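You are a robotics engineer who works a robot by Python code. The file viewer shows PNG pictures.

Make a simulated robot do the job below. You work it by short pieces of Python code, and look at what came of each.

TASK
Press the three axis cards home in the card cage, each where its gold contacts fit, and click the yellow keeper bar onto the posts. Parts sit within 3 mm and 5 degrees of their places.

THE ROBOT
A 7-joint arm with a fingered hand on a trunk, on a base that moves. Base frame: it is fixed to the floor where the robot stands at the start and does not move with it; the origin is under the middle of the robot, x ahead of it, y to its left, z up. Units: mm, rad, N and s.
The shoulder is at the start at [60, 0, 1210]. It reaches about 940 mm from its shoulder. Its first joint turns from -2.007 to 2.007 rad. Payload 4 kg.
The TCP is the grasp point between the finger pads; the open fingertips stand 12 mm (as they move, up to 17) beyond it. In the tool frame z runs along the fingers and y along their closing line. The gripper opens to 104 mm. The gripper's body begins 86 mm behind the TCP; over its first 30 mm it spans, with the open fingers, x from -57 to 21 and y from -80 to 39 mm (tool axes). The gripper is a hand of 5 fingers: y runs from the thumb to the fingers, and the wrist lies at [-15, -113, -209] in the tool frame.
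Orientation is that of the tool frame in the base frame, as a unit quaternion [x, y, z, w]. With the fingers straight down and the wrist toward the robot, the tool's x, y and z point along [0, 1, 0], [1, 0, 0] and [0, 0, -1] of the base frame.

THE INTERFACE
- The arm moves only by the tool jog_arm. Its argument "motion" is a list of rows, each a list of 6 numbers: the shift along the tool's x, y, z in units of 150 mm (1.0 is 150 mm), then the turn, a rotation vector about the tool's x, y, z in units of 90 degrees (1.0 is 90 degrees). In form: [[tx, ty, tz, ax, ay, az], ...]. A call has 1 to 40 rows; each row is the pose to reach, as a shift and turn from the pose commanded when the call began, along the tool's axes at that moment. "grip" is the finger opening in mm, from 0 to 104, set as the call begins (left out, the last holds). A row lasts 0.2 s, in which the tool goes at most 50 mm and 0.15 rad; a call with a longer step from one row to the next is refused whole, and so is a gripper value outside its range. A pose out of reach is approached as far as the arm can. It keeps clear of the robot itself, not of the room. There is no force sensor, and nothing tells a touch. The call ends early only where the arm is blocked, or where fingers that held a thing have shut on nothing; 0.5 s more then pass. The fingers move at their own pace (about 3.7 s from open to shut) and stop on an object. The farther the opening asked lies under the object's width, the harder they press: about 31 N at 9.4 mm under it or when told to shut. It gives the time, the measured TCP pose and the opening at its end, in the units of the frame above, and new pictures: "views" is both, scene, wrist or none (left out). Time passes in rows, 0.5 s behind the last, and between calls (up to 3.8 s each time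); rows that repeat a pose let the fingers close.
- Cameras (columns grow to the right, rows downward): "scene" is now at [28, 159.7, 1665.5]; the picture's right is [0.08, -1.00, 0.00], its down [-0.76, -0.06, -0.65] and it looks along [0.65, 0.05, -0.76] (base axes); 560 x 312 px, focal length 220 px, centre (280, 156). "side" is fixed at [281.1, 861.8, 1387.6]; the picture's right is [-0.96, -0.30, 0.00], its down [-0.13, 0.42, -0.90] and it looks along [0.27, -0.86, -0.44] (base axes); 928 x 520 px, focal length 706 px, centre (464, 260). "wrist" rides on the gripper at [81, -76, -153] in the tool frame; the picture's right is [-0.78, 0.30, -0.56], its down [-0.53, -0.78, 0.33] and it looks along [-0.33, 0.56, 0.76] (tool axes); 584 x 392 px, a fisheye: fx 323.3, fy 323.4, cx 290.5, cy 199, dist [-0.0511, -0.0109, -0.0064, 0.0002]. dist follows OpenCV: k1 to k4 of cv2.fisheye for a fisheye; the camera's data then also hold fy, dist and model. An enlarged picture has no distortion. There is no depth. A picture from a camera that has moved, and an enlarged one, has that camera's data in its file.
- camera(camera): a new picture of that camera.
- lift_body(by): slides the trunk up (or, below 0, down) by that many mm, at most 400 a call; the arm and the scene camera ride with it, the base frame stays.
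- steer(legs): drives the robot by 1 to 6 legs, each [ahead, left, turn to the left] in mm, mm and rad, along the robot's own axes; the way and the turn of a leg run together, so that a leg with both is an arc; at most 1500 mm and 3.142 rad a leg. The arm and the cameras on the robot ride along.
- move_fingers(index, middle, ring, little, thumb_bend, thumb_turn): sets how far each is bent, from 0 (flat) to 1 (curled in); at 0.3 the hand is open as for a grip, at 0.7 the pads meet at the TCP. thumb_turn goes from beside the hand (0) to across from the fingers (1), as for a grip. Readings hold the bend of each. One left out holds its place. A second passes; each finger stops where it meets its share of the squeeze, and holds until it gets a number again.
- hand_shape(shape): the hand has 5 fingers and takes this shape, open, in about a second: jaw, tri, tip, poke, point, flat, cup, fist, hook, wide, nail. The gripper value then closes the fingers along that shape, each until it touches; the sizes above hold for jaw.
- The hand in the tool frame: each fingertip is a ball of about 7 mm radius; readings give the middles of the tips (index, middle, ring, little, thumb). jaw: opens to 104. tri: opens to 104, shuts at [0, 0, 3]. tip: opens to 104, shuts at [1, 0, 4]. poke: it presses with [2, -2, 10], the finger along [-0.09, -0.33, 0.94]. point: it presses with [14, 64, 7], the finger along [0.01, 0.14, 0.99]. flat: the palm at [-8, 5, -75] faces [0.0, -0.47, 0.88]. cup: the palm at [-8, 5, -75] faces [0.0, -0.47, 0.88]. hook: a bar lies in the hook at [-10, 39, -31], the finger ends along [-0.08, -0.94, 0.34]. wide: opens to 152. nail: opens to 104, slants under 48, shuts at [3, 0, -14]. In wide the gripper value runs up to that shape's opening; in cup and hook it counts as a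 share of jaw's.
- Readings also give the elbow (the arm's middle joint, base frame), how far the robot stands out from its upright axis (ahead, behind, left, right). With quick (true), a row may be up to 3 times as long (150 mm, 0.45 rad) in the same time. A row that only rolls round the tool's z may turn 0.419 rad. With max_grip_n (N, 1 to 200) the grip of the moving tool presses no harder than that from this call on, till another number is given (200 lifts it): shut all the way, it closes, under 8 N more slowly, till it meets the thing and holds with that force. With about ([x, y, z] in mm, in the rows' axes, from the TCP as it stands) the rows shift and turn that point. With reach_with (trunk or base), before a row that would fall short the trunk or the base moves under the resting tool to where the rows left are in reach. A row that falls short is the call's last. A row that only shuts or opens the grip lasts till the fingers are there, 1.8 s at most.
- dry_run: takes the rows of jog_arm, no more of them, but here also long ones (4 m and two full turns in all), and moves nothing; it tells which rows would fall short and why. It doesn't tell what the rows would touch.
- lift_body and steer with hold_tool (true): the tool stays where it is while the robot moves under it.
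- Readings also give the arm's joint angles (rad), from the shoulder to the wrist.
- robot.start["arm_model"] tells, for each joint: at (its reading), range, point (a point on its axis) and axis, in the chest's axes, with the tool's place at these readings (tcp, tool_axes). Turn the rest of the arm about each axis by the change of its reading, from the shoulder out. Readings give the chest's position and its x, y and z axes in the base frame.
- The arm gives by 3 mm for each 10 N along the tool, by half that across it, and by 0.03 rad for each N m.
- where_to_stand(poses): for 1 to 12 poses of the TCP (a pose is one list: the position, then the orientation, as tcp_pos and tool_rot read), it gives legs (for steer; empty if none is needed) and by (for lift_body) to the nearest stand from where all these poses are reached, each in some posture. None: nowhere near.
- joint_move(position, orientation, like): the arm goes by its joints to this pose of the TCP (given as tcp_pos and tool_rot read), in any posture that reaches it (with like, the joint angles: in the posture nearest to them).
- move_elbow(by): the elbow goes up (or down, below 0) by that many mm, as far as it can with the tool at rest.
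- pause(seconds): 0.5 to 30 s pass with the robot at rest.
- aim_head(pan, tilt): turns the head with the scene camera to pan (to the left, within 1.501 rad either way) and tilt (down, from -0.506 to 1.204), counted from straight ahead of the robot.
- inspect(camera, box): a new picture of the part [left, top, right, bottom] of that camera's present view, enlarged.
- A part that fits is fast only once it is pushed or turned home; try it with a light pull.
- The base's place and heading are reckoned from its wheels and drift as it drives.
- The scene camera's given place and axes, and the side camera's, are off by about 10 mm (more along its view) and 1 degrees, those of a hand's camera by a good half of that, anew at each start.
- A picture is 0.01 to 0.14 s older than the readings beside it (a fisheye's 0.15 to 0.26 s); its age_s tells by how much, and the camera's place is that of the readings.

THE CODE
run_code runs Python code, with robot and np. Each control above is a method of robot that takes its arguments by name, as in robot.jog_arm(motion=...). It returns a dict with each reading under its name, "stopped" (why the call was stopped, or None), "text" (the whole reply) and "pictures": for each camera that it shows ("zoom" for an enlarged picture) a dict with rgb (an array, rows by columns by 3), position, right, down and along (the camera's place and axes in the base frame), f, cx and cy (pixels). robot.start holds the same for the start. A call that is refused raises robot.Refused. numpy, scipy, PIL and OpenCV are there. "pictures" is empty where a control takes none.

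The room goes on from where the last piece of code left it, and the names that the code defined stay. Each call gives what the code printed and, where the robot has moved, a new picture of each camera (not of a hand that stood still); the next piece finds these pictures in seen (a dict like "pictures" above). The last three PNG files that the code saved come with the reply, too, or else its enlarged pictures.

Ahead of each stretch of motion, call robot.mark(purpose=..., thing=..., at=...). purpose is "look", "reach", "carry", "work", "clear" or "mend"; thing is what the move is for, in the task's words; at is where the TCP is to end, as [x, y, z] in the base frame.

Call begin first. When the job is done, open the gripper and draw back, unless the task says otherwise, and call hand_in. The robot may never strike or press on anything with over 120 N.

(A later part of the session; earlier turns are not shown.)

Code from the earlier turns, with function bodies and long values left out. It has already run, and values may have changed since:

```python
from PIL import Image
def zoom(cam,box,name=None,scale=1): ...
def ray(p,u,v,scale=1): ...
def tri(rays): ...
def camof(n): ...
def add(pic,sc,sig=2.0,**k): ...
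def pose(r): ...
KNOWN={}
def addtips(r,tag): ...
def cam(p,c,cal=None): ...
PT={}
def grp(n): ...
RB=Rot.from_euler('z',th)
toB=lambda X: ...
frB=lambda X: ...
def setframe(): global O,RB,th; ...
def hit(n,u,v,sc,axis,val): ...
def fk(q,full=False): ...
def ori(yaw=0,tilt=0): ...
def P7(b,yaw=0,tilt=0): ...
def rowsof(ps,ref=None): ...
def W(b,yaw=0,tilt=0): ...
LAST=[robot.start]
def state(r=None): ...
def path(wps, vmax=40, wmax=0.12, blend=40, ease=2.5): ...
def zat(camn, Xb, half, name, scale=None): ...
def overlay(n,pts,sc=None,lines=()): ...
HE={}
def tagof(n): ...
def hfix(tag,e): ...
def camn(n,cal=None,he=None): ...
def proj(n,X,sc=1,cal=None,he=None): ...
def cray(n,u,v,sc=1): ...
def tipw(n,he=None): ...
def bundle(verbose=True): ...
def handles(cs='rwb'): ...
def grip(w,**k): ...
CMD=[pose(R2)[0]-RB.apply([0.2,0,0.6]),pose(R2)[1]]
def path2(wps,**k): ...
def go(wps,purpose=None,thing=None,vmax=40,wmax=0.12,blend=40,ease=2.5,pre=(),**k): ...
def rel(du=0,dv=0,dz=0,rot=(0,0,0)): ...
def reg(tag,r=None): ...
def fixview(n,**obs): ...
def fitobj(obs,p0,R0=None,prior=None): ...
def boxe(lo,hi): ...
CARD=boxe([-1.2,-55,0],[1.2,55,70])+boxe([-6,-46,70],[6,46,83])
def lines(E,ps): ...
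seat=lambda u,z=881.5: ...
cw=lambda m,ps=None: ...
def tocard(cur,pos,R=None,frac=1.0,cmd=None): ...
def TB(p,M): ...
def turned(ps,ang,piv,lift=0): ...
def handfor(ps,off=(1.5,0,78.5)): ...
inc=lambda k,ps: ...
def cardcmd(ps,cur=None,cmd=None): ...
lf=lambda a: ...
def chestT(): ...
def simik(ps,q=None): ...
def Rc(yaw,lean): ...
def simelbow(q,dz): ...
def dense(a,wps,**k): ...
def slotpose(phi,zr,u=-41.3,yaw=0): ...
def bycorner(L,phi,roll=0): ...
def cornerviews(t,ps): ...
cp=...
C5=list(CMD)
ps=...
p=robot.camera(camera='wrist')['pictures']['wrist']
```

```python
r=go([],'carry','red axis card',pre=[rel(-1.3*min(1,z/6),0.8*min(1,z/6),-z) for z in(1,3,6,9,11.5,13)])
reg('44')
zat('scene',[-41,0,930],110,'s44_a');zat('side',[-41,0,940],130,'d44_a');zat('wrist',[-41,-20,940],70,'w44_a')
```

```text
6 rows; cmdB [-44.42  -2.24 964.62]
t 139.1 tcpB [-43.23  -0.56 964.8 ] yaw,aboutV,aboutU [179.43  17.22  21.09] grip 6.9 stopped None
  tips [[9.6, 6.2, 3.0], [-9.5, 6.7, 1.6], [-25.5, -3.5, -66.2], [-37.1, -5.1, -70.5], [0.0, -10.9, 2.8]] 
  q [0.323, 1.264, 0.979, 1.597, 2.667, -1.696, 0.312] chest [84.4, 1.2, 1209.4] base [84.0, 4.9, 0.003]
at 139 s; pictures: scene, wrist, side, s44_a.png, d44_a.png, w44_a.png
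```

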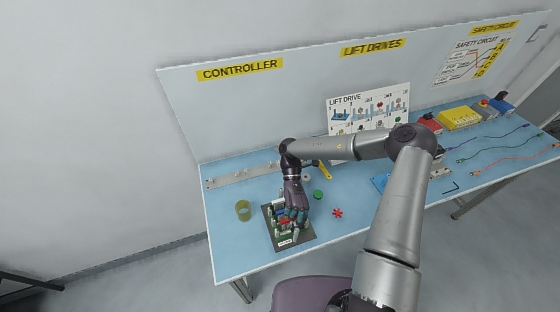

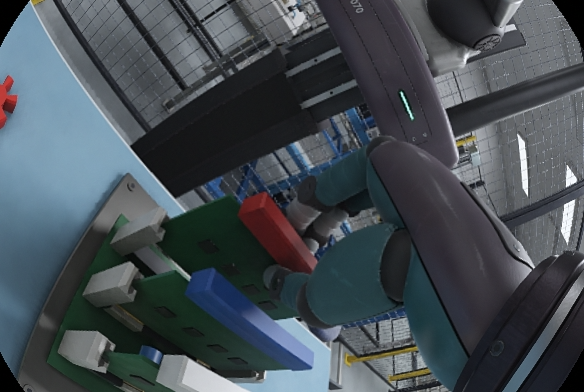

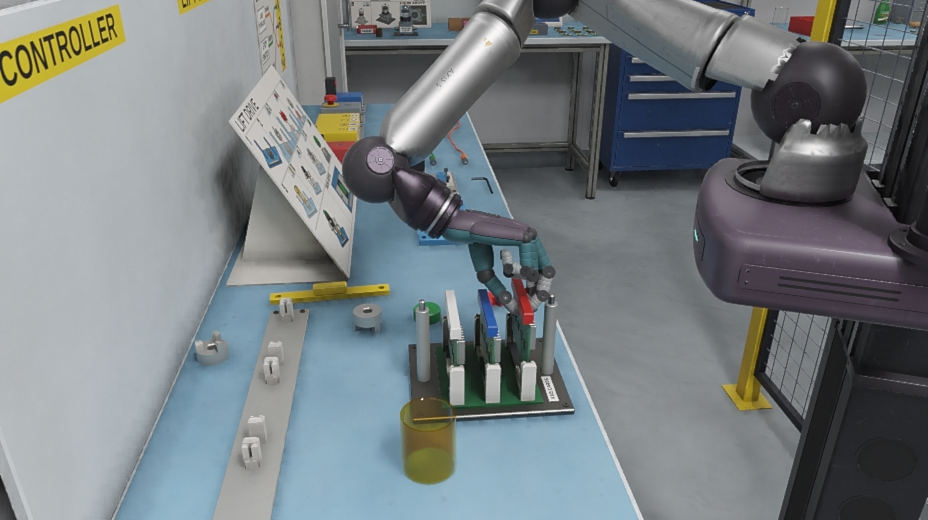

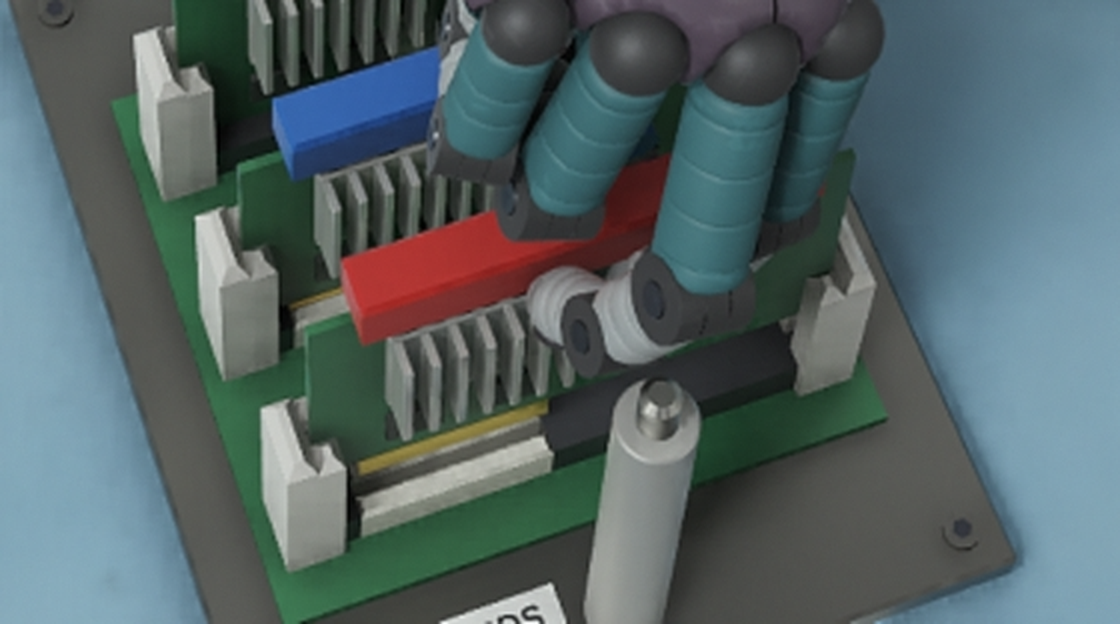

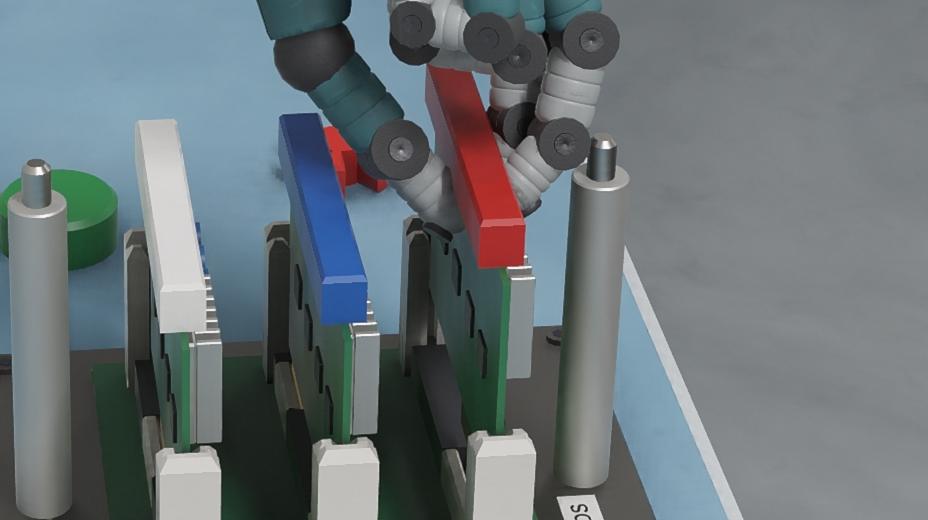

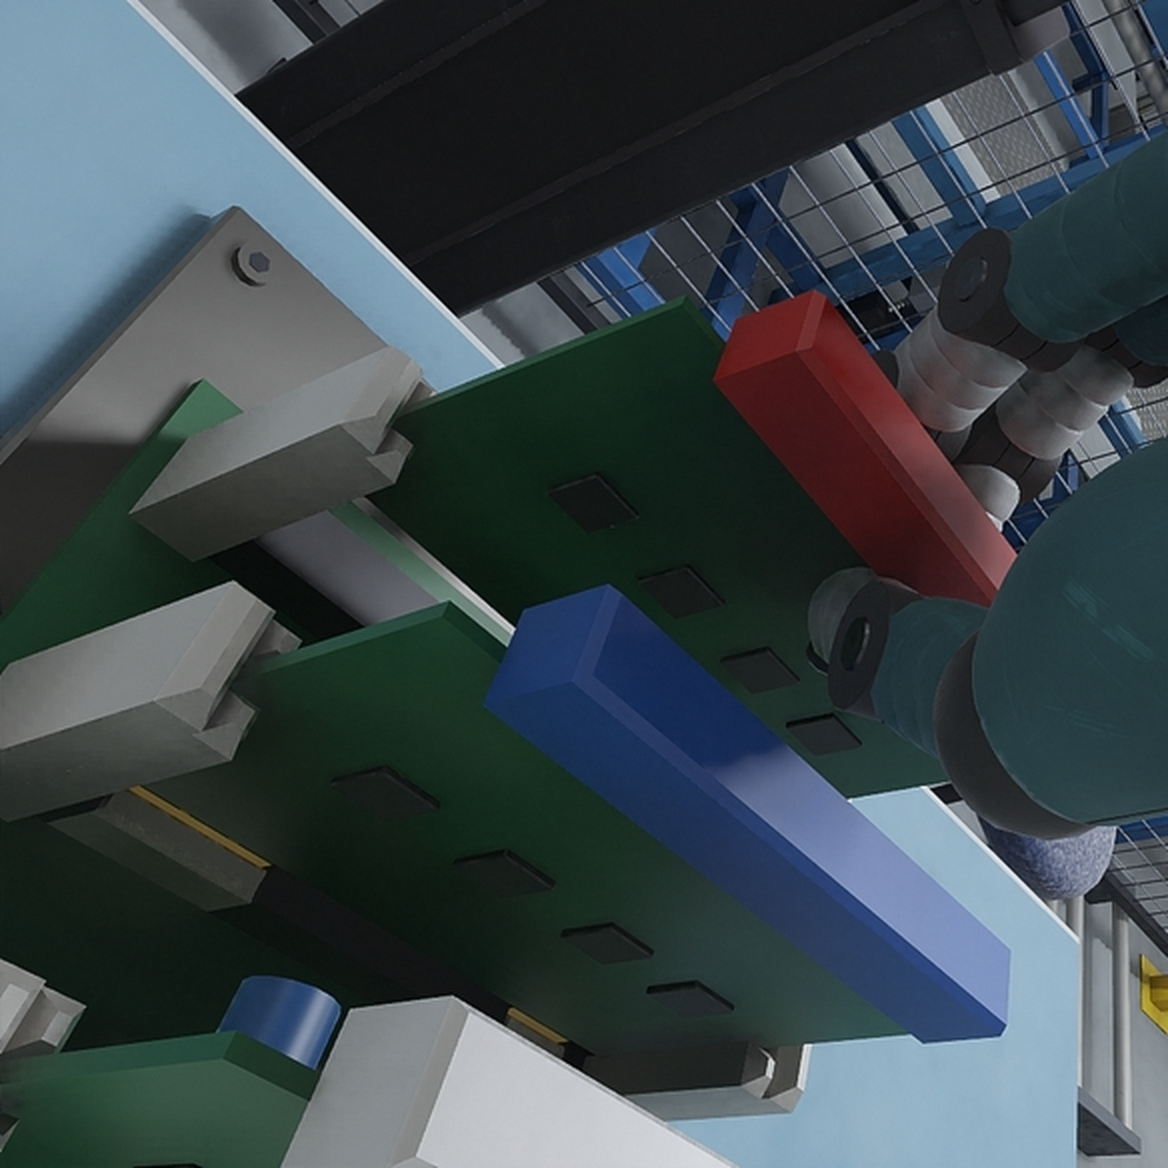

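```python
P,R=pose(LAST[0])
def onx(n,uv,x):
    o,d=cray(n,*uv);nn=R.apply([1,0,0]);t=((P+x*nn-o)@nn)/(d@nn);X=o+t*d;return toB(X),R.inv().apply(X-P)
for x in(-12,-8,-4,0):print('thumbIP side',x,*onx('d44_a',(399,149),x))
for x in(4,8,12,16):print('thumbIP wrist',x,*onx('w44_a',(856,640),x))
for x in(-24,-20,-16):print('midDIP side',x,*onx('d44_a',(565,144),x));print('midDIP scene',x,*onx('s44_a',(578,335),x))
for k in KNOWN:
    if k.endswith('44'):print(k,toB(KNOWN[k]))
```

```text
thumbIP side -12 [-19.92   5.82 981.09] [-12.   -18.33 -19.22]
thumbIP side -8 [-20.54   2.3  979.11] [ -8.   -17.95 -18.48]
thumbIP side -4 [-21.16  -1.22 977.13] [ -4.   -17.57 -17.74]
thumbIP side 0 [-21.78  -4.74 975.15] [  0.   -17.18 -17.01]
thumbIP wrist 4 [  56.67  -37.33 1047.14] [   4.   -68.8 -115.6]
thumbIP wrist 8 [  57.69  -41.74 1047.43] [   8.    -69.26 -117.67]
thumbIP wrist 12 [  58.71  -46.14 1047.72] [  12.    -69.73 -119.74]
thumbIP wrist 16 [  59.73  -50.54 1048.  ] [  16.    -70.19 -121.81]
midDIP side -24 [-63.11  17.04 986.5 ] [-24.    23.35  -7.41]
midDIP scene -24 [-180.63  -25.23 1100.26] [-24.   171.54 -88.52]
midDIP side -20 [-63.95  13.52 984.52] [-20.    23.94  -6.6 ]
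midDIP scene -20 [-179.08  -27.15 1094.02] [-20.   168.5  -84.07]
midDIP side -16 [-64.79  10.01 982.54] [-16.    24.53  -5.79]
midDIP scene -16 [-177.54  -29.06 1087.78] [-16.   165.47 -79.63]
I44 [-50.13  -9.1  960.43]
M44 [-50.01   8.21 968.64]
R44 [ -20.04    0.85 1031.92]
L44 [ -17.13   10.36 1039.45]
T44 [-33.65   1.46 959.25]
at 139 s; pictures: none, as the robot has not moved
```

```python
X,e=tri([cray('d44_a',565,144,1),cray('s44_a',578,335,2)]);print('midDIP face',toB(X),R.inv().apply(X-P),e)
X,e=tri([cray('d44_a',603,137,1),cray('s44_a',661,390,2)]);print('pin',toB(X),toB(PT['pinN']),e)
def onx(n,uv,x,sc=1):
    o,d=cray(n,*uv,sc);nn=R.apply([1,0,0]);t=((P+x*nn-o)@nn)/(d@nn);X=o+t*d;return toB(X),R.inv().apply(X-P)
for x in(4,8,12):print('thumbIP wrist',x,*onx('w44_a',(856,640),x,2))
zat('scene',[-62,0,970],45,'s44_b');zat('side',[-45,0,970],65,'d44_b')
```

```text
midDIP face [-64.33  10.71 983.14] [-16.87  24.19  -6.22] [0.3, 0.3]
pin [-77.32  -0.45 978.64] [-77.96   0.08 978.6 ] [0.6, 0.6]
thumbIP wrist 4 [-19.83  -5.74 966.53] [  4.   -21.36 -10.25]
thumbIP wrist 8 [-14.51 -11.92 971.34] [  8.   -24.49 -18.24]
thumbIP wrist 12 [ -9.2  -18.1  976.16] [ 12.   -27.62 -26.22]
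at 139 s; pictures: s44_b.png, d44_b.png
```

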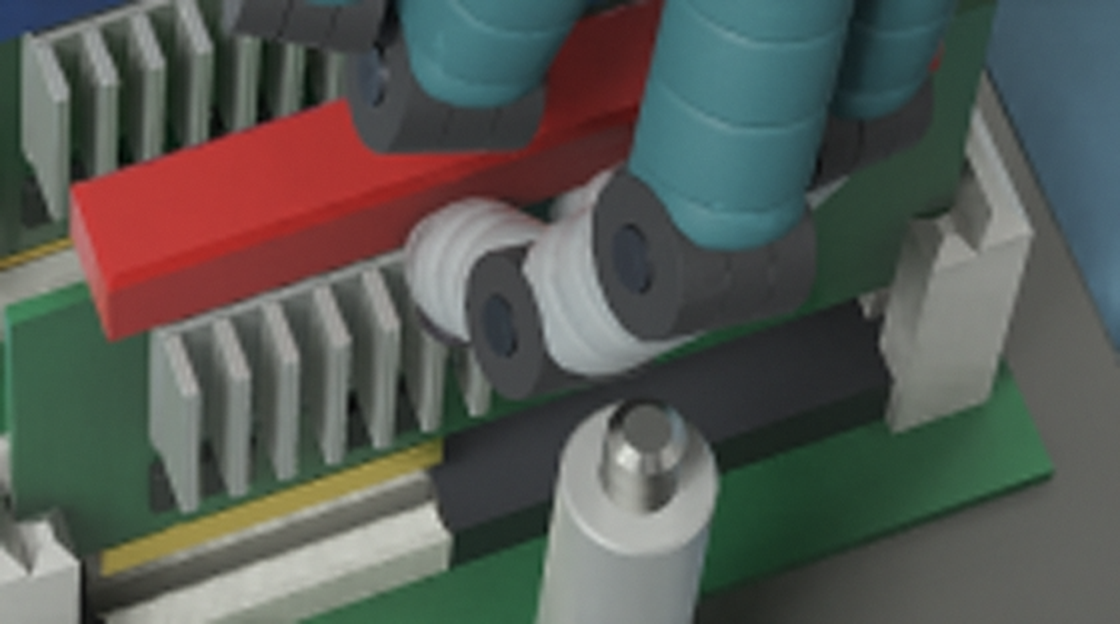

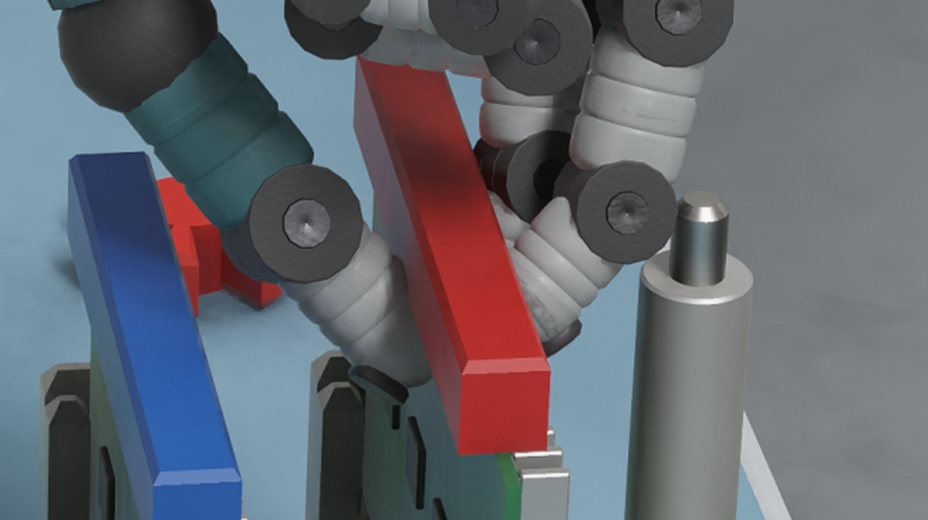

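```python
for x in(-1,2,5):print('idxDIP',x,*onx('d44_b',(553,175),x))
print('midPIP',*onx('d44_b',(680,12),-19));print('midDIP',*onx('d44_b',(628,213),-17));print('thIP',*onx('d44_b',(306,222),-8));print('thMCP',*onx('d44_b',(137,35),3));print('thMCP',*onx('d44_b',(137,35),10))
for nm,uv in (('idxPIP',(965,283)),):
    for x in(12,15,18):print(nm,x,*onx('w44_a',uv,x,2))
print(RB.inv().apply(R.as_matrix().T))
tg=W([-39,8,969],-180)
ps=[rel(1,1,1),rel(2,3,2.5)]
ref=list(CMD);CMD[:]=ps[-1];ps+=path2([tg],vmax=20,wmax=.06);CMD[:]=ref
for q,e,w in simik(ps):print(q.round(2),e.round(),w.round())
```

```text
idxDIP -1 [-57.48  -5.36 980.55] [ -1.    18.49 -11.47]
idxDIP 2 [-58.08  -8.01 979.08] [  2.    18.9  -10.89]
idxDIP 5 [-58.67 -10.65 977.61] [  5.    19.32 -10.32]
midPIP [ -72.26    2.84 1009.89] [-19.    40.02 -30.42]
midDIP [-64.74  10.91 982.99] [-17.    24.52  -5.9 ]
thIP [-20.96   2.29 979.15] [ -8.   -17.54 -18.4 ]
thMCP [  0.62 -17.48 999.49] [  3.   -30.53 -49.71]
thMCP [ -0.28 -23.72 996.24] [ 10.   -29.97 -48.7 ]
idxPIP 12 [-67.18 -21.94 987.77] [ 12.    31.38 -20.72]
idxPIP 15 [-60.44 -26.39 990.83] [ 15.    26.24 -26.97]
idxPIP 18 [-53.71 -30.84 993.89] [ 18.    21.09 -33.22]
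[[-0.01 -0.93 -0.36]
 [-0.96 -0.1   0.28]
 [-0.3   0.34 -0.89]]
[ 0.33  1.27  0.98  1.59  2.67 -1.7   0.31] [-103. -232. 1314.] [ 127.  -49. 1125.]
[ 0.32  1.27  0.98  1.59  2.67 -1.7   0.31] [-103. -231. 1315.] [ 128.  -47. 1127.]
[ 0.32  1.26  0.98  1.6   2.67 -1.69  0.32] [-103. -230. 1318.] [ 127.  -45. 1129.]
[ 0.32  1.23  0.98  1.62  2.66 -1.66  0.35] [-104. -227. 1325.] [ 122.  -39. 1135.]
[ 0.31  1.2   0.98  1.65  2.64 -1.62  0.39] [-105. -223. 1335.] [ 116.  -32. 1143.]
[ 0.3   1.17  0.98  1.68  2.63 -1.58  0.43] [-107. -219. 1344.] [ 110.  -23. 1151.]
[ 0.29  1.14  0.98  1.71  2.61 -1.55  0.47] [-108. -214. 1354.] [ 103.  -15. 1157.]
[ 0.28  1.12  0.98  1.74  2.59 -1.51  0.51] [-109. -208. 1363.] [  96.   -6. 1164.]
[ 0.26  1.09  0.97  1.77  2.57 -1.47  0.56] [-109. -202. 1372.] [  89.    4. 1169.]
[ 0.25  1.06  0.97  1.79  2.56 -1.44  0.6 ] [-110. -195. 1380.] [  82.   13. 1174.]
[ 0.23  1.04  0.97  1.81  2.54 -1.42  0.64] [-110. -190. 1386.] [  77.   20. 1177.]
[ 0.23  1.03  0.96  1.82  2.54 -1.41  0.65] [-110. -187. 1389.] [  75.   23. 1178.]
at 139 s; pictures: none, as the robot has not moved
```

```python
pre=[rel(1,2,3.5),rel(2,6,5.5),rel(2.5,11,6),rel(2.8,15,5.5,rot=(-1.5,-1.2,0))]
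r=go([W([-39.5,21,967],-180)],'reach','red axis card',pre=pre,vmax=20,wmax=.07,grip=22)
reg('45')
zat('scene',[-41,0,930],110,'s45_a');zat('side',[-41,0,940],130,'d45_a');zat('wrist',[-41,0,940],70,'w45_a')
for n in('s45_a','d45_a','w45_a'):overlay(n,['T45','I45','M45'])
```

```text
13 rows; cmdB [-39.5  21.  967. ]
t 142.0 tcpB [-39.19  23.58 966.9 ] yaw,aboutV,aboutU [-179.87    0.16    0.03] grip 22.7 stopped None
  tips [[8.9, 18.0, 3.9], [-8.5, 17.8, 3.2], [-25.1, -6.7, -54.5], [-36.2, -8.5, -60.4], [-0.8, -19.7, 3.2]] 
  q [0.192, 1.04, 0.963, 1.815, 2.548, -1.395, 0.679] chest [84.1, 1.5, 1209.4] base [84.0, 4.9, 0.003]
at 142 s; pictures: scene, wrist, side, s45_a.png, d45_a.png, w45_a.png
```

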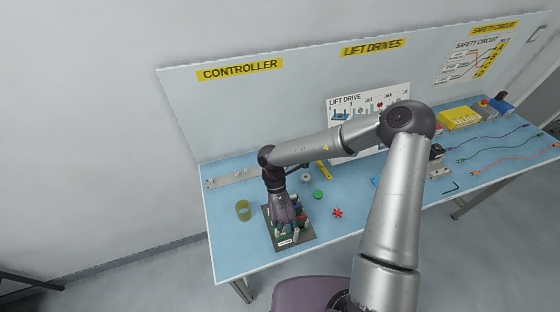

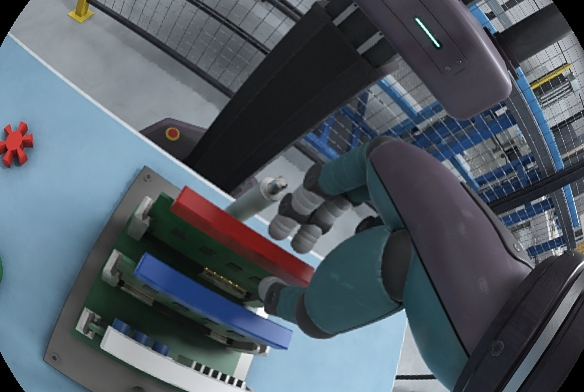

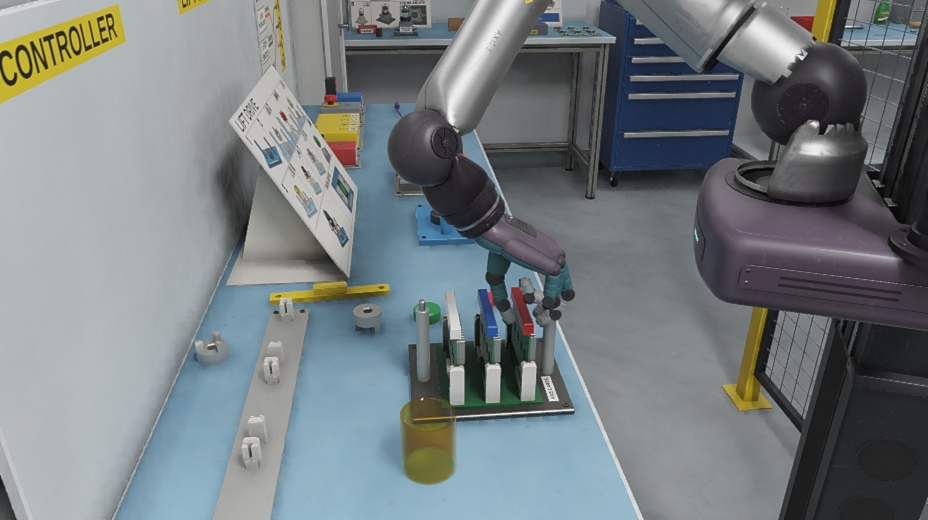

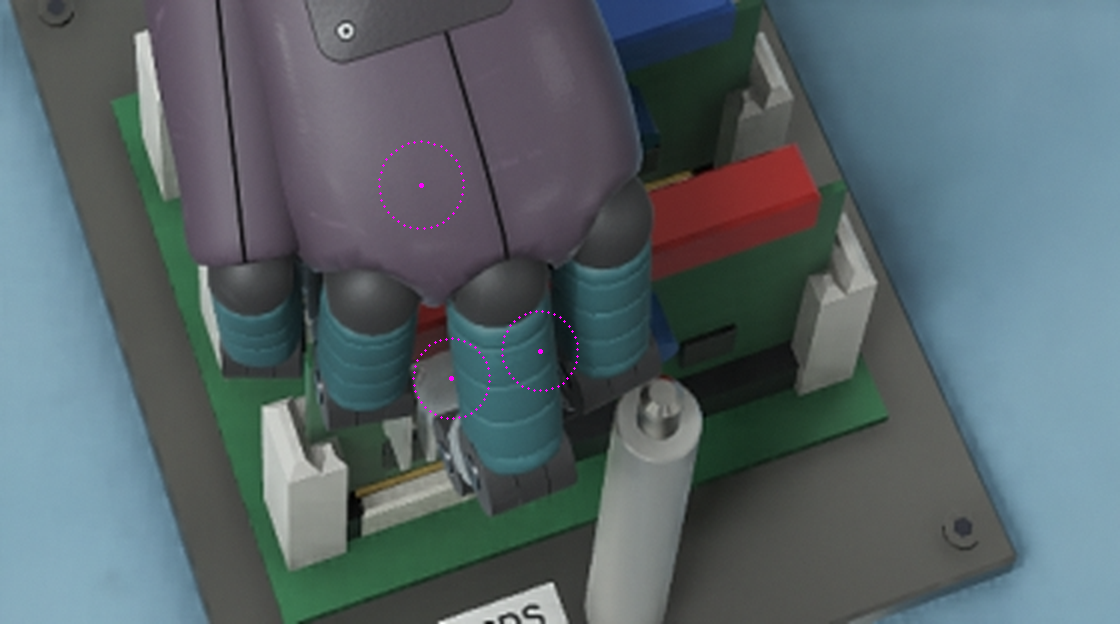

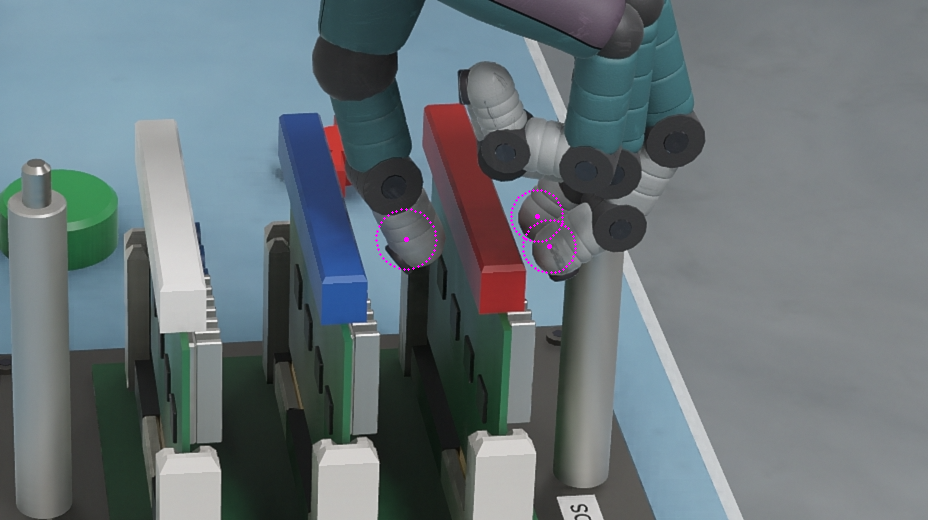

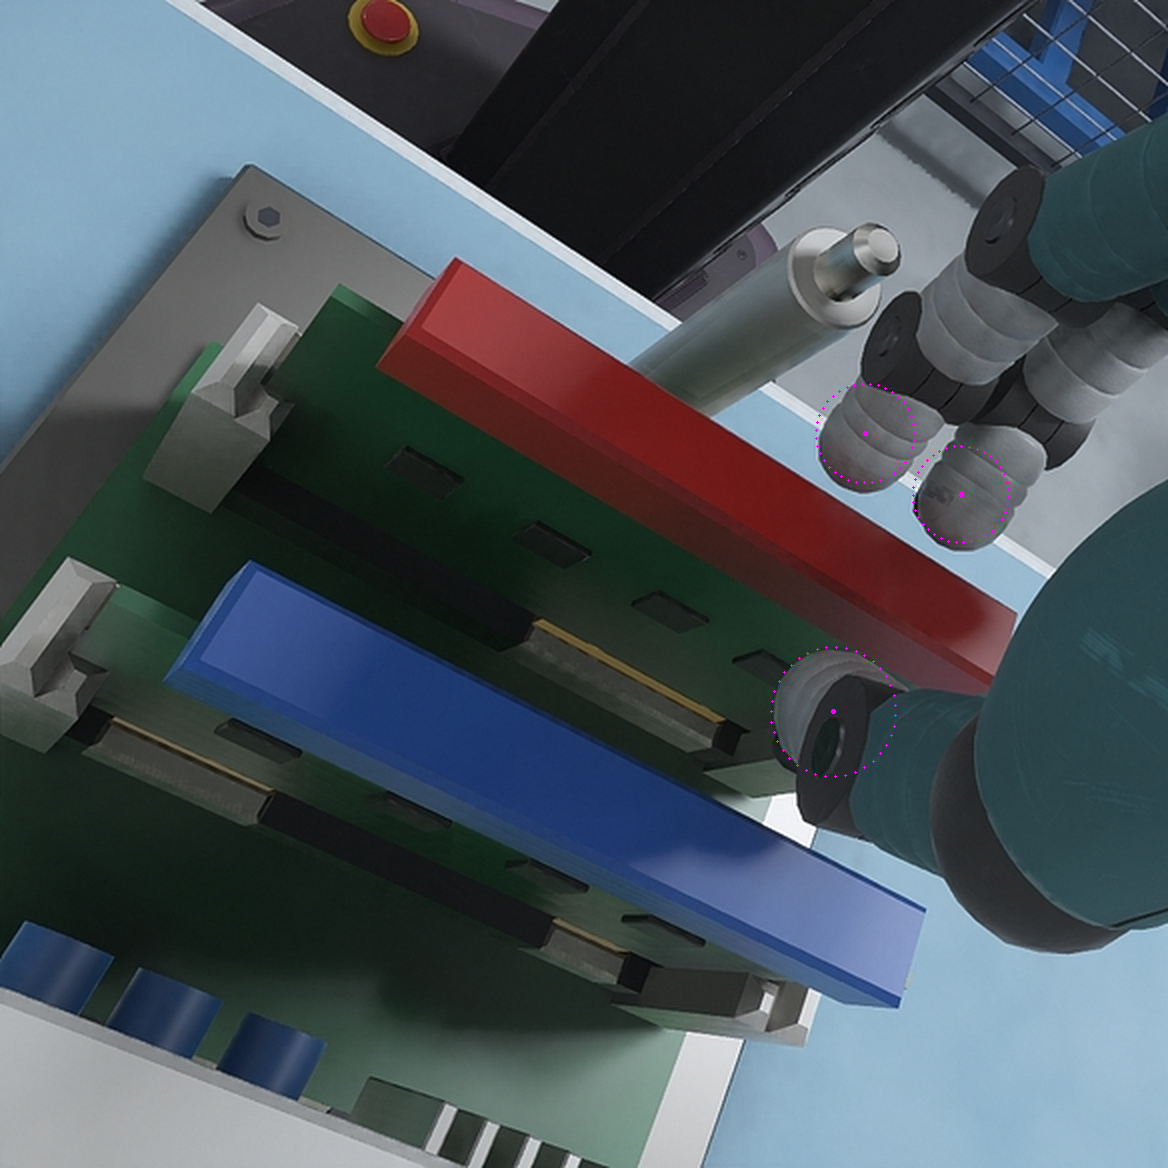

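```python
pre=[rel(-2.3,0,-1)]*4+[rel(-2.3,0,-1-z) for z in(1,3.5,6.5,9,10.5)]
r=go([],'work','red axis card',pre=pre,grip=0,max_grip_n=26)
reg('46')
zat('scene',[-41,0,930],110,'s46_a');zat('side',[-41,0,940],130,'d46_a');zat('wrist',[-41,0,930],70,'w46_a')
overlay('d46_a',['T46','I46','M46'],lines=lines(CARD,seat(-41.4,882)))
```

```text
9 rows; cmdB [-41.8  21.  955.5]
t 144.2 tcpB [-41.14  21.8  963.8 ] yaw,aboutV,aboutU [-179.97   -0.06   -0.1 ] grip 5.7 stopped None
  tips [[2.8, 8.6, 4.1], [-7.5, 8.3, 3.4], [-24.9, -5.6, -63.5], [-36.2, -7.1, -68.7], [-0.7, -11.8, 3.4]] 
  q [0.187, 1.047, 0.955, 1.817, 2.541, -1.386, 0.682] chest [83.0, -0.6, 1209.8] base [84.0, 4.8, 0.003]
at 144 s; pictures: scene, wrist, side, s46_a.png, w46_a.png, d46_a.png
```

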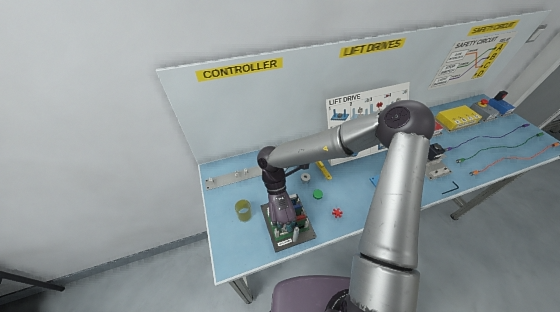

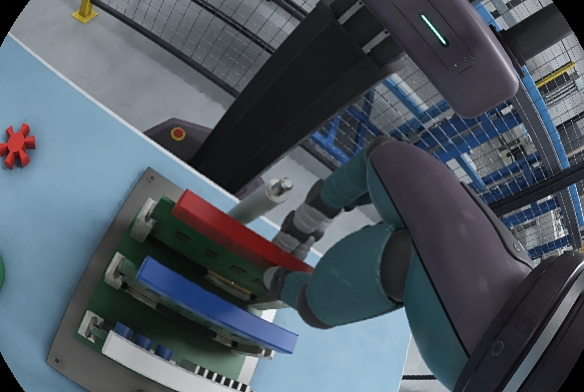

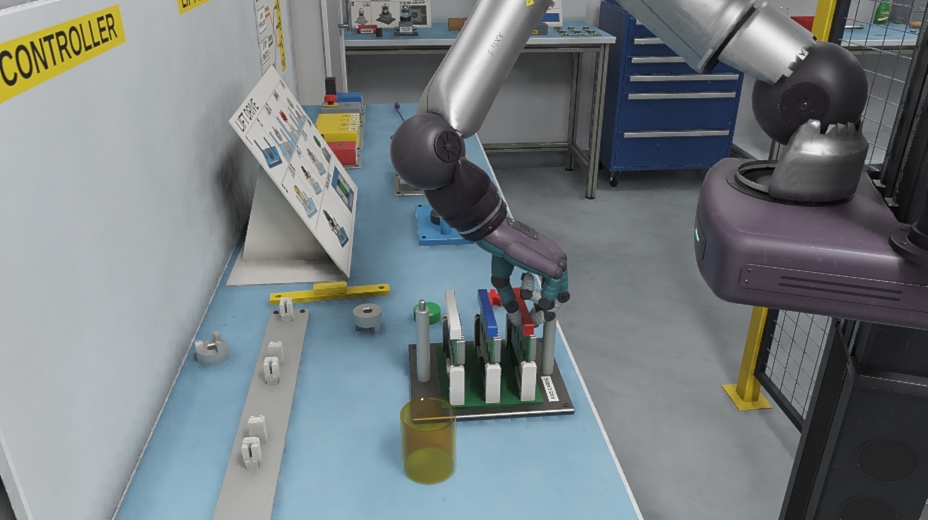

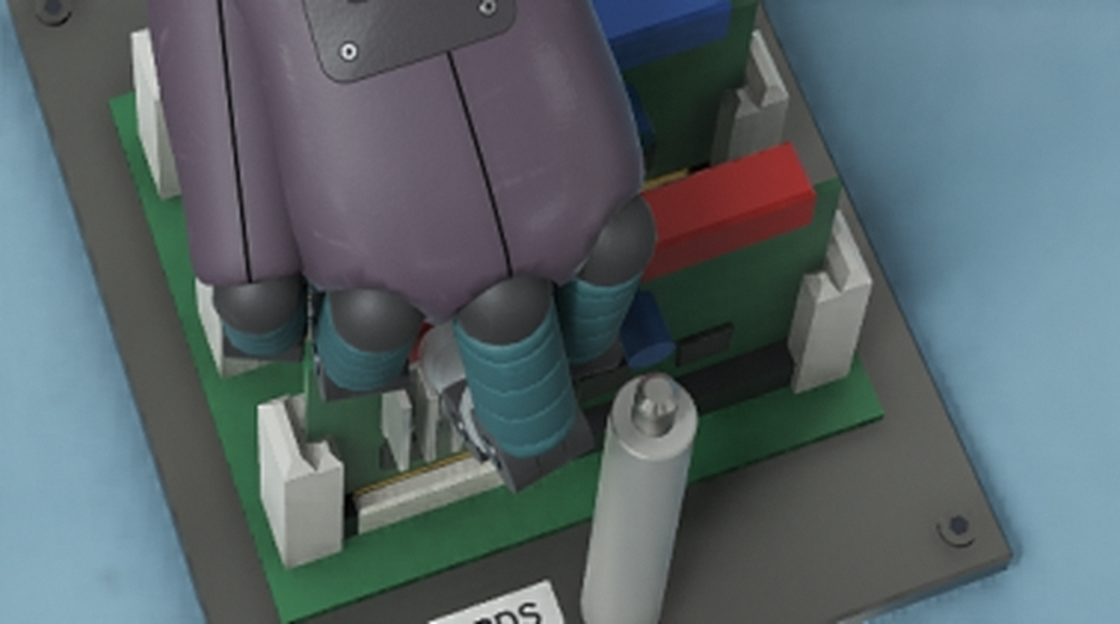

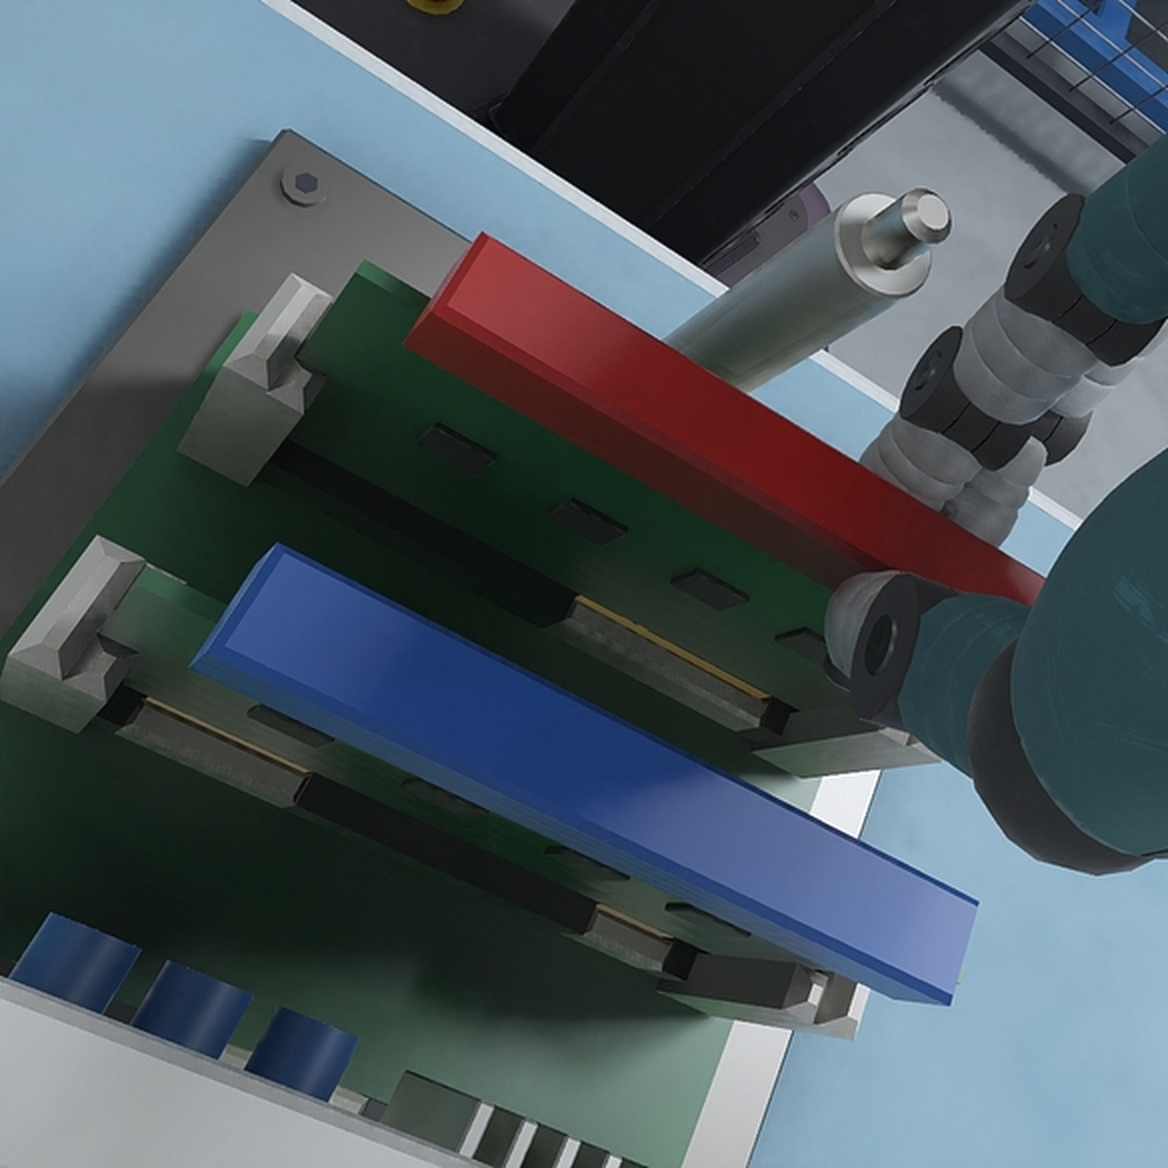

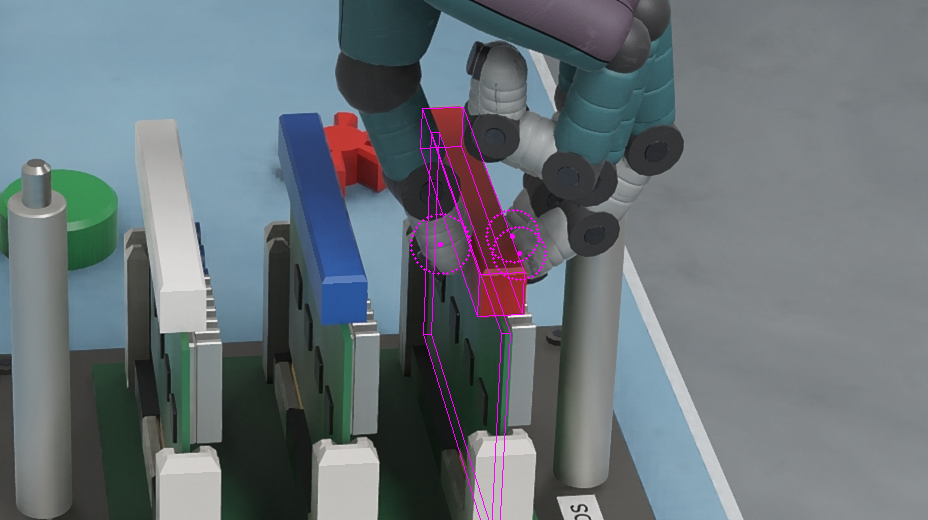

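```python
r=go([],'work','red axis card',pre=[rel(0,0,z) for z in(3,7.5,11,12.5)])
reg('47')
zat('side',[-41,0,940],130,'d47_a');zat('wrist',[-41,0,930],70,'w47_a')
overlay('d47_a',['T47'],lines=lines(CARD,seat(-41.4,882)))
```

```text
4 rows; cmdB [-41.8  21.  968. ]
t 145.3 tcpB [-41.51  21.95 965.6 ] yaw,aboutV,aboutU [-179.97    0.03   -0.16] grip 5.0 stopped None
  tips [[2.9, 8.2, 4.2], [-7.5, 8.3, 3.4], [-25.2, -4.4, -65.9], [-37.3, -5.0, -71.3], [-0.7, -11.8, 3.4]] 
  q [0.192, 1.04, 0.958, 1.82, 2.545, -1.389, 0.681] chest [84.6, 1.0, 1209.6] base [84.0, 4.9, 0.003]
at 145 s; pictures: scene, wrist, side, w47_a.png, d47_a.png
```

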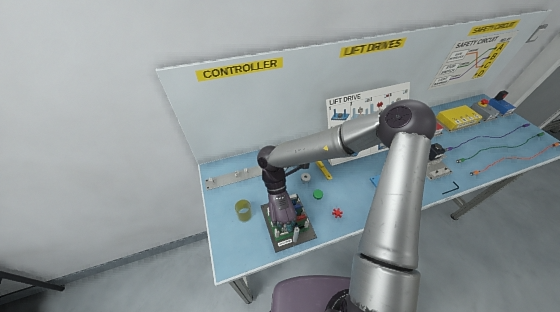

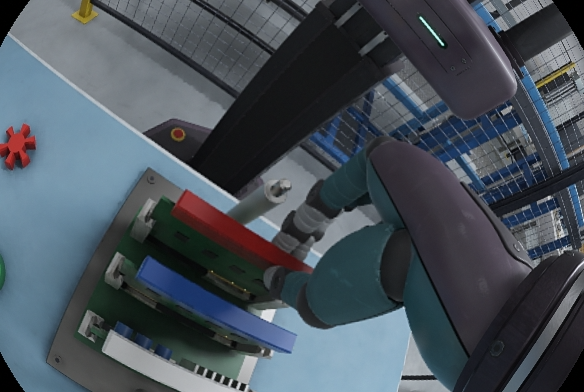

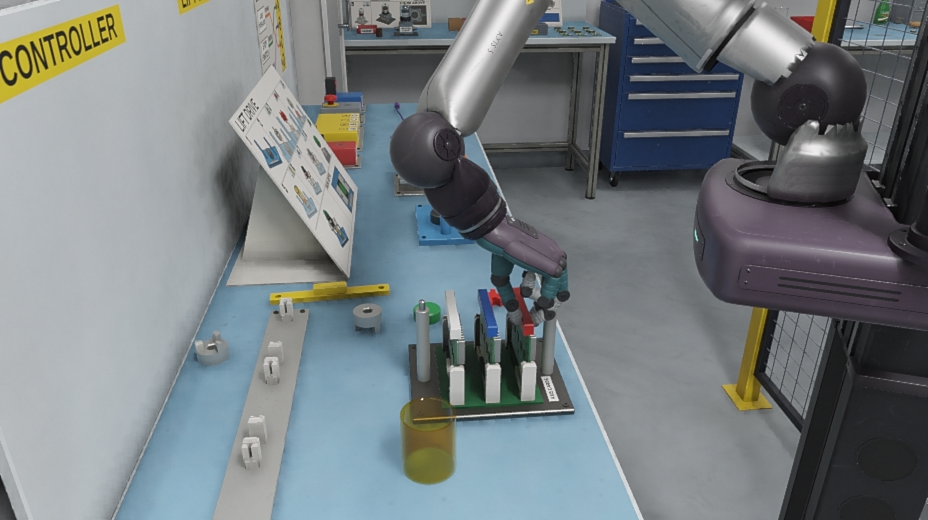

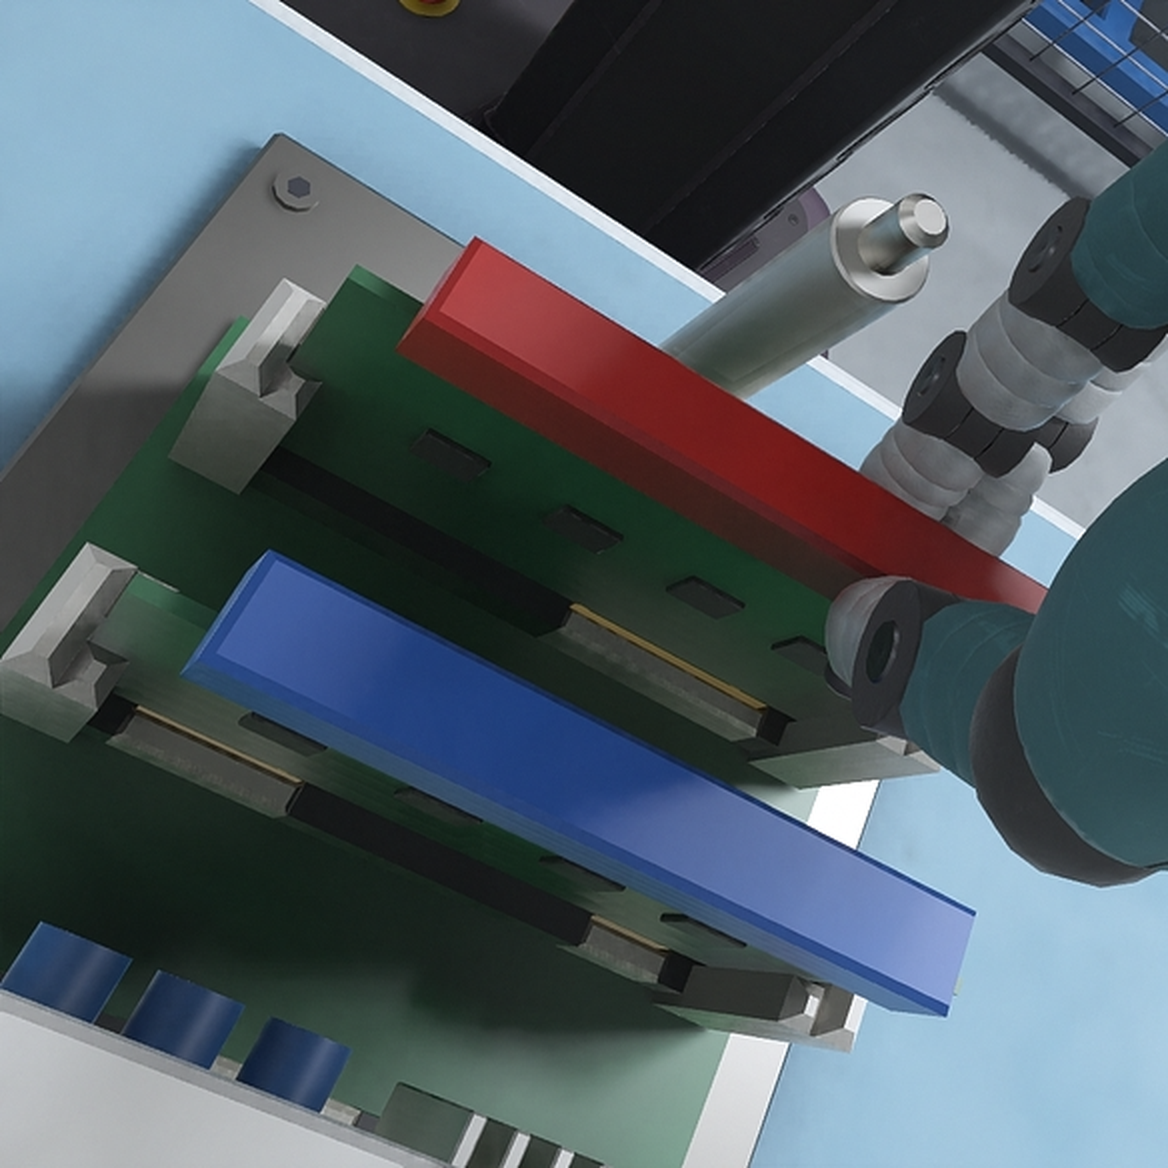

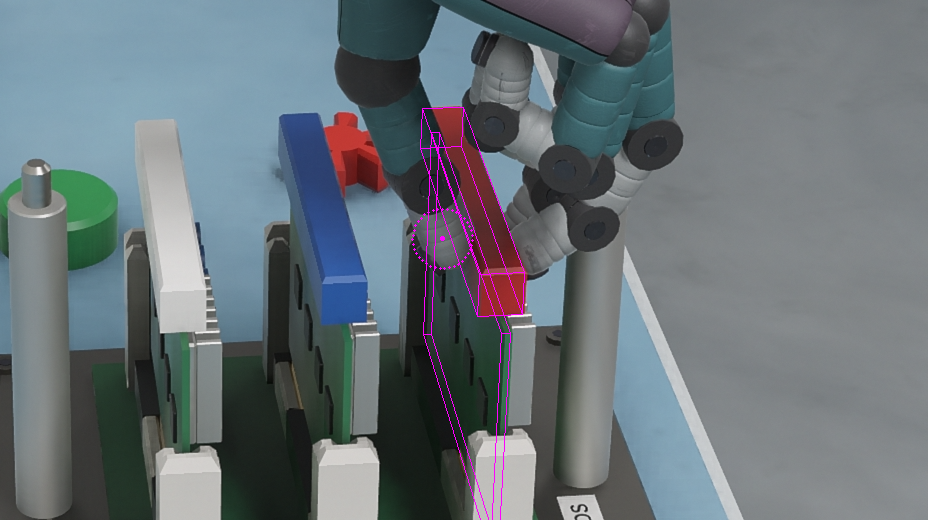

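```python
zat('side',[210,-238,880],130,'d47_b');zat('scene',[210,-238,880],200,'s47_b');zat('side',[210,-238,920],280,'d47_c')
for n in('d47_b','s47_b'):overlay(n,['holeN','holeF','bar1','bar2'])
for k in('holeN','holeF','bar1','bar2','pinN','pinF'):print(k,toB(PT[k]))
```

```text
holeN [ 131.43 -243.67  868.63]
holeF [ 287.21 -230.46  868.64]
bar1 [ 297.43 -219.07  868.64]
bar2 [ 299.62 -240.34  868.65]
pinN [-77.96   0.08 978.6 ]
pinF [ 77.96  -0.08 978.6 ]
at 145 s; pictures: d47_c.png, d47_b.png, s47_b.png
```

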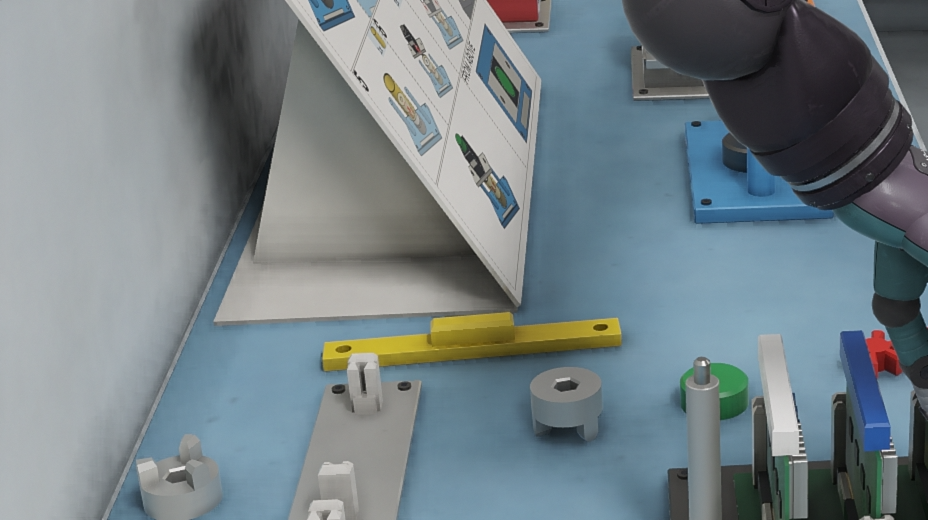

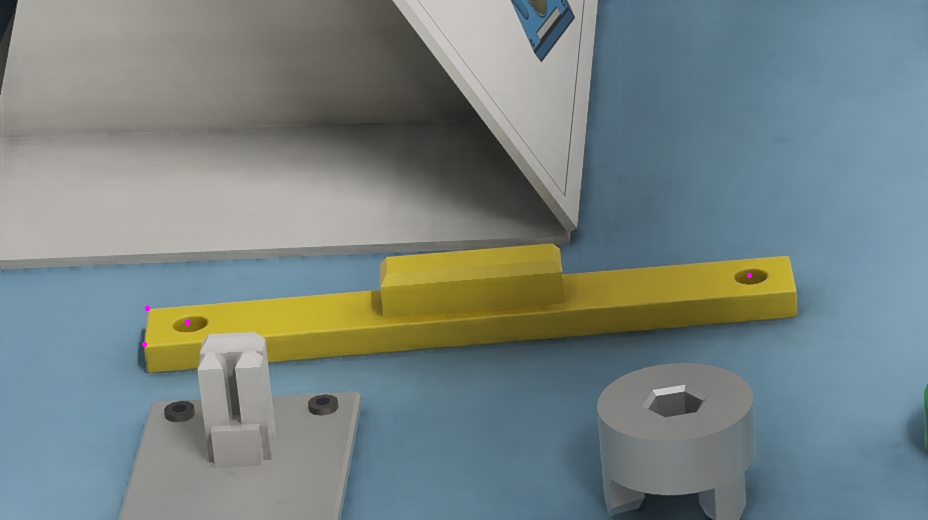

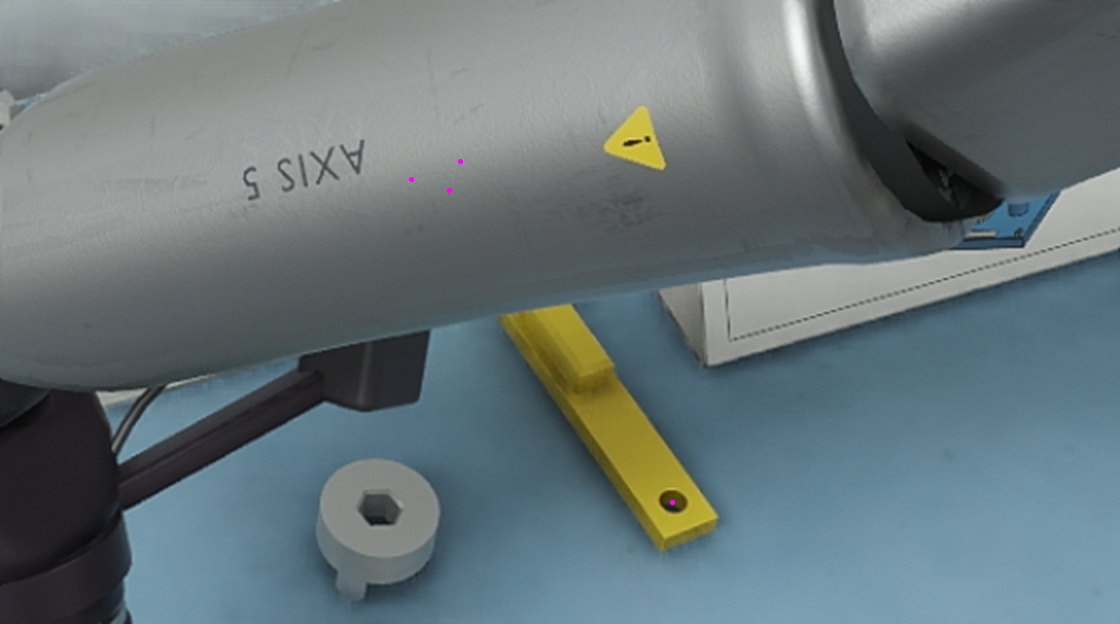

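```python
zat('side',[210,-238,875],50,'d47_e');zat('scene',[175,-240,875],90,'s47_e')
def pr(nm,*rays):
    X,e=tri(list(rays));print(nm,toB(X),e);return X
for nm,a,b in (('cNL',(795,290),(661,539)),('cNR',(789,257),(717,520)),('cNLb',(797,316),(661,549)),('ribNL',(559,263),(580,375)),('ribNR',(556,245),(610,364)),('signfoot',(574,232),(706,365))):
    pr(nm,cray('d47_b',*a),cray('s47_b',*b,2))
```

```text
cNL [ 118.77 -232.44  869.31] [0.2, 0.2]
cNR [ 120.27 -254.93  868.05] [0.1, 0.1]
cNLb [ 119.16 -234.35  860.4 ] [0.9, 0.9]
ribNL [ 183.93 -231.86  881.47] [0.1, 0.1]
ribNR [ 185.4  -244.48  880.64] [0.1, 0.1]
signfoot [ 183.61 -285.    864.1 ] [0.6, 0.6]
at 145 s; pictures: d47_e.png, s47_e.png
```

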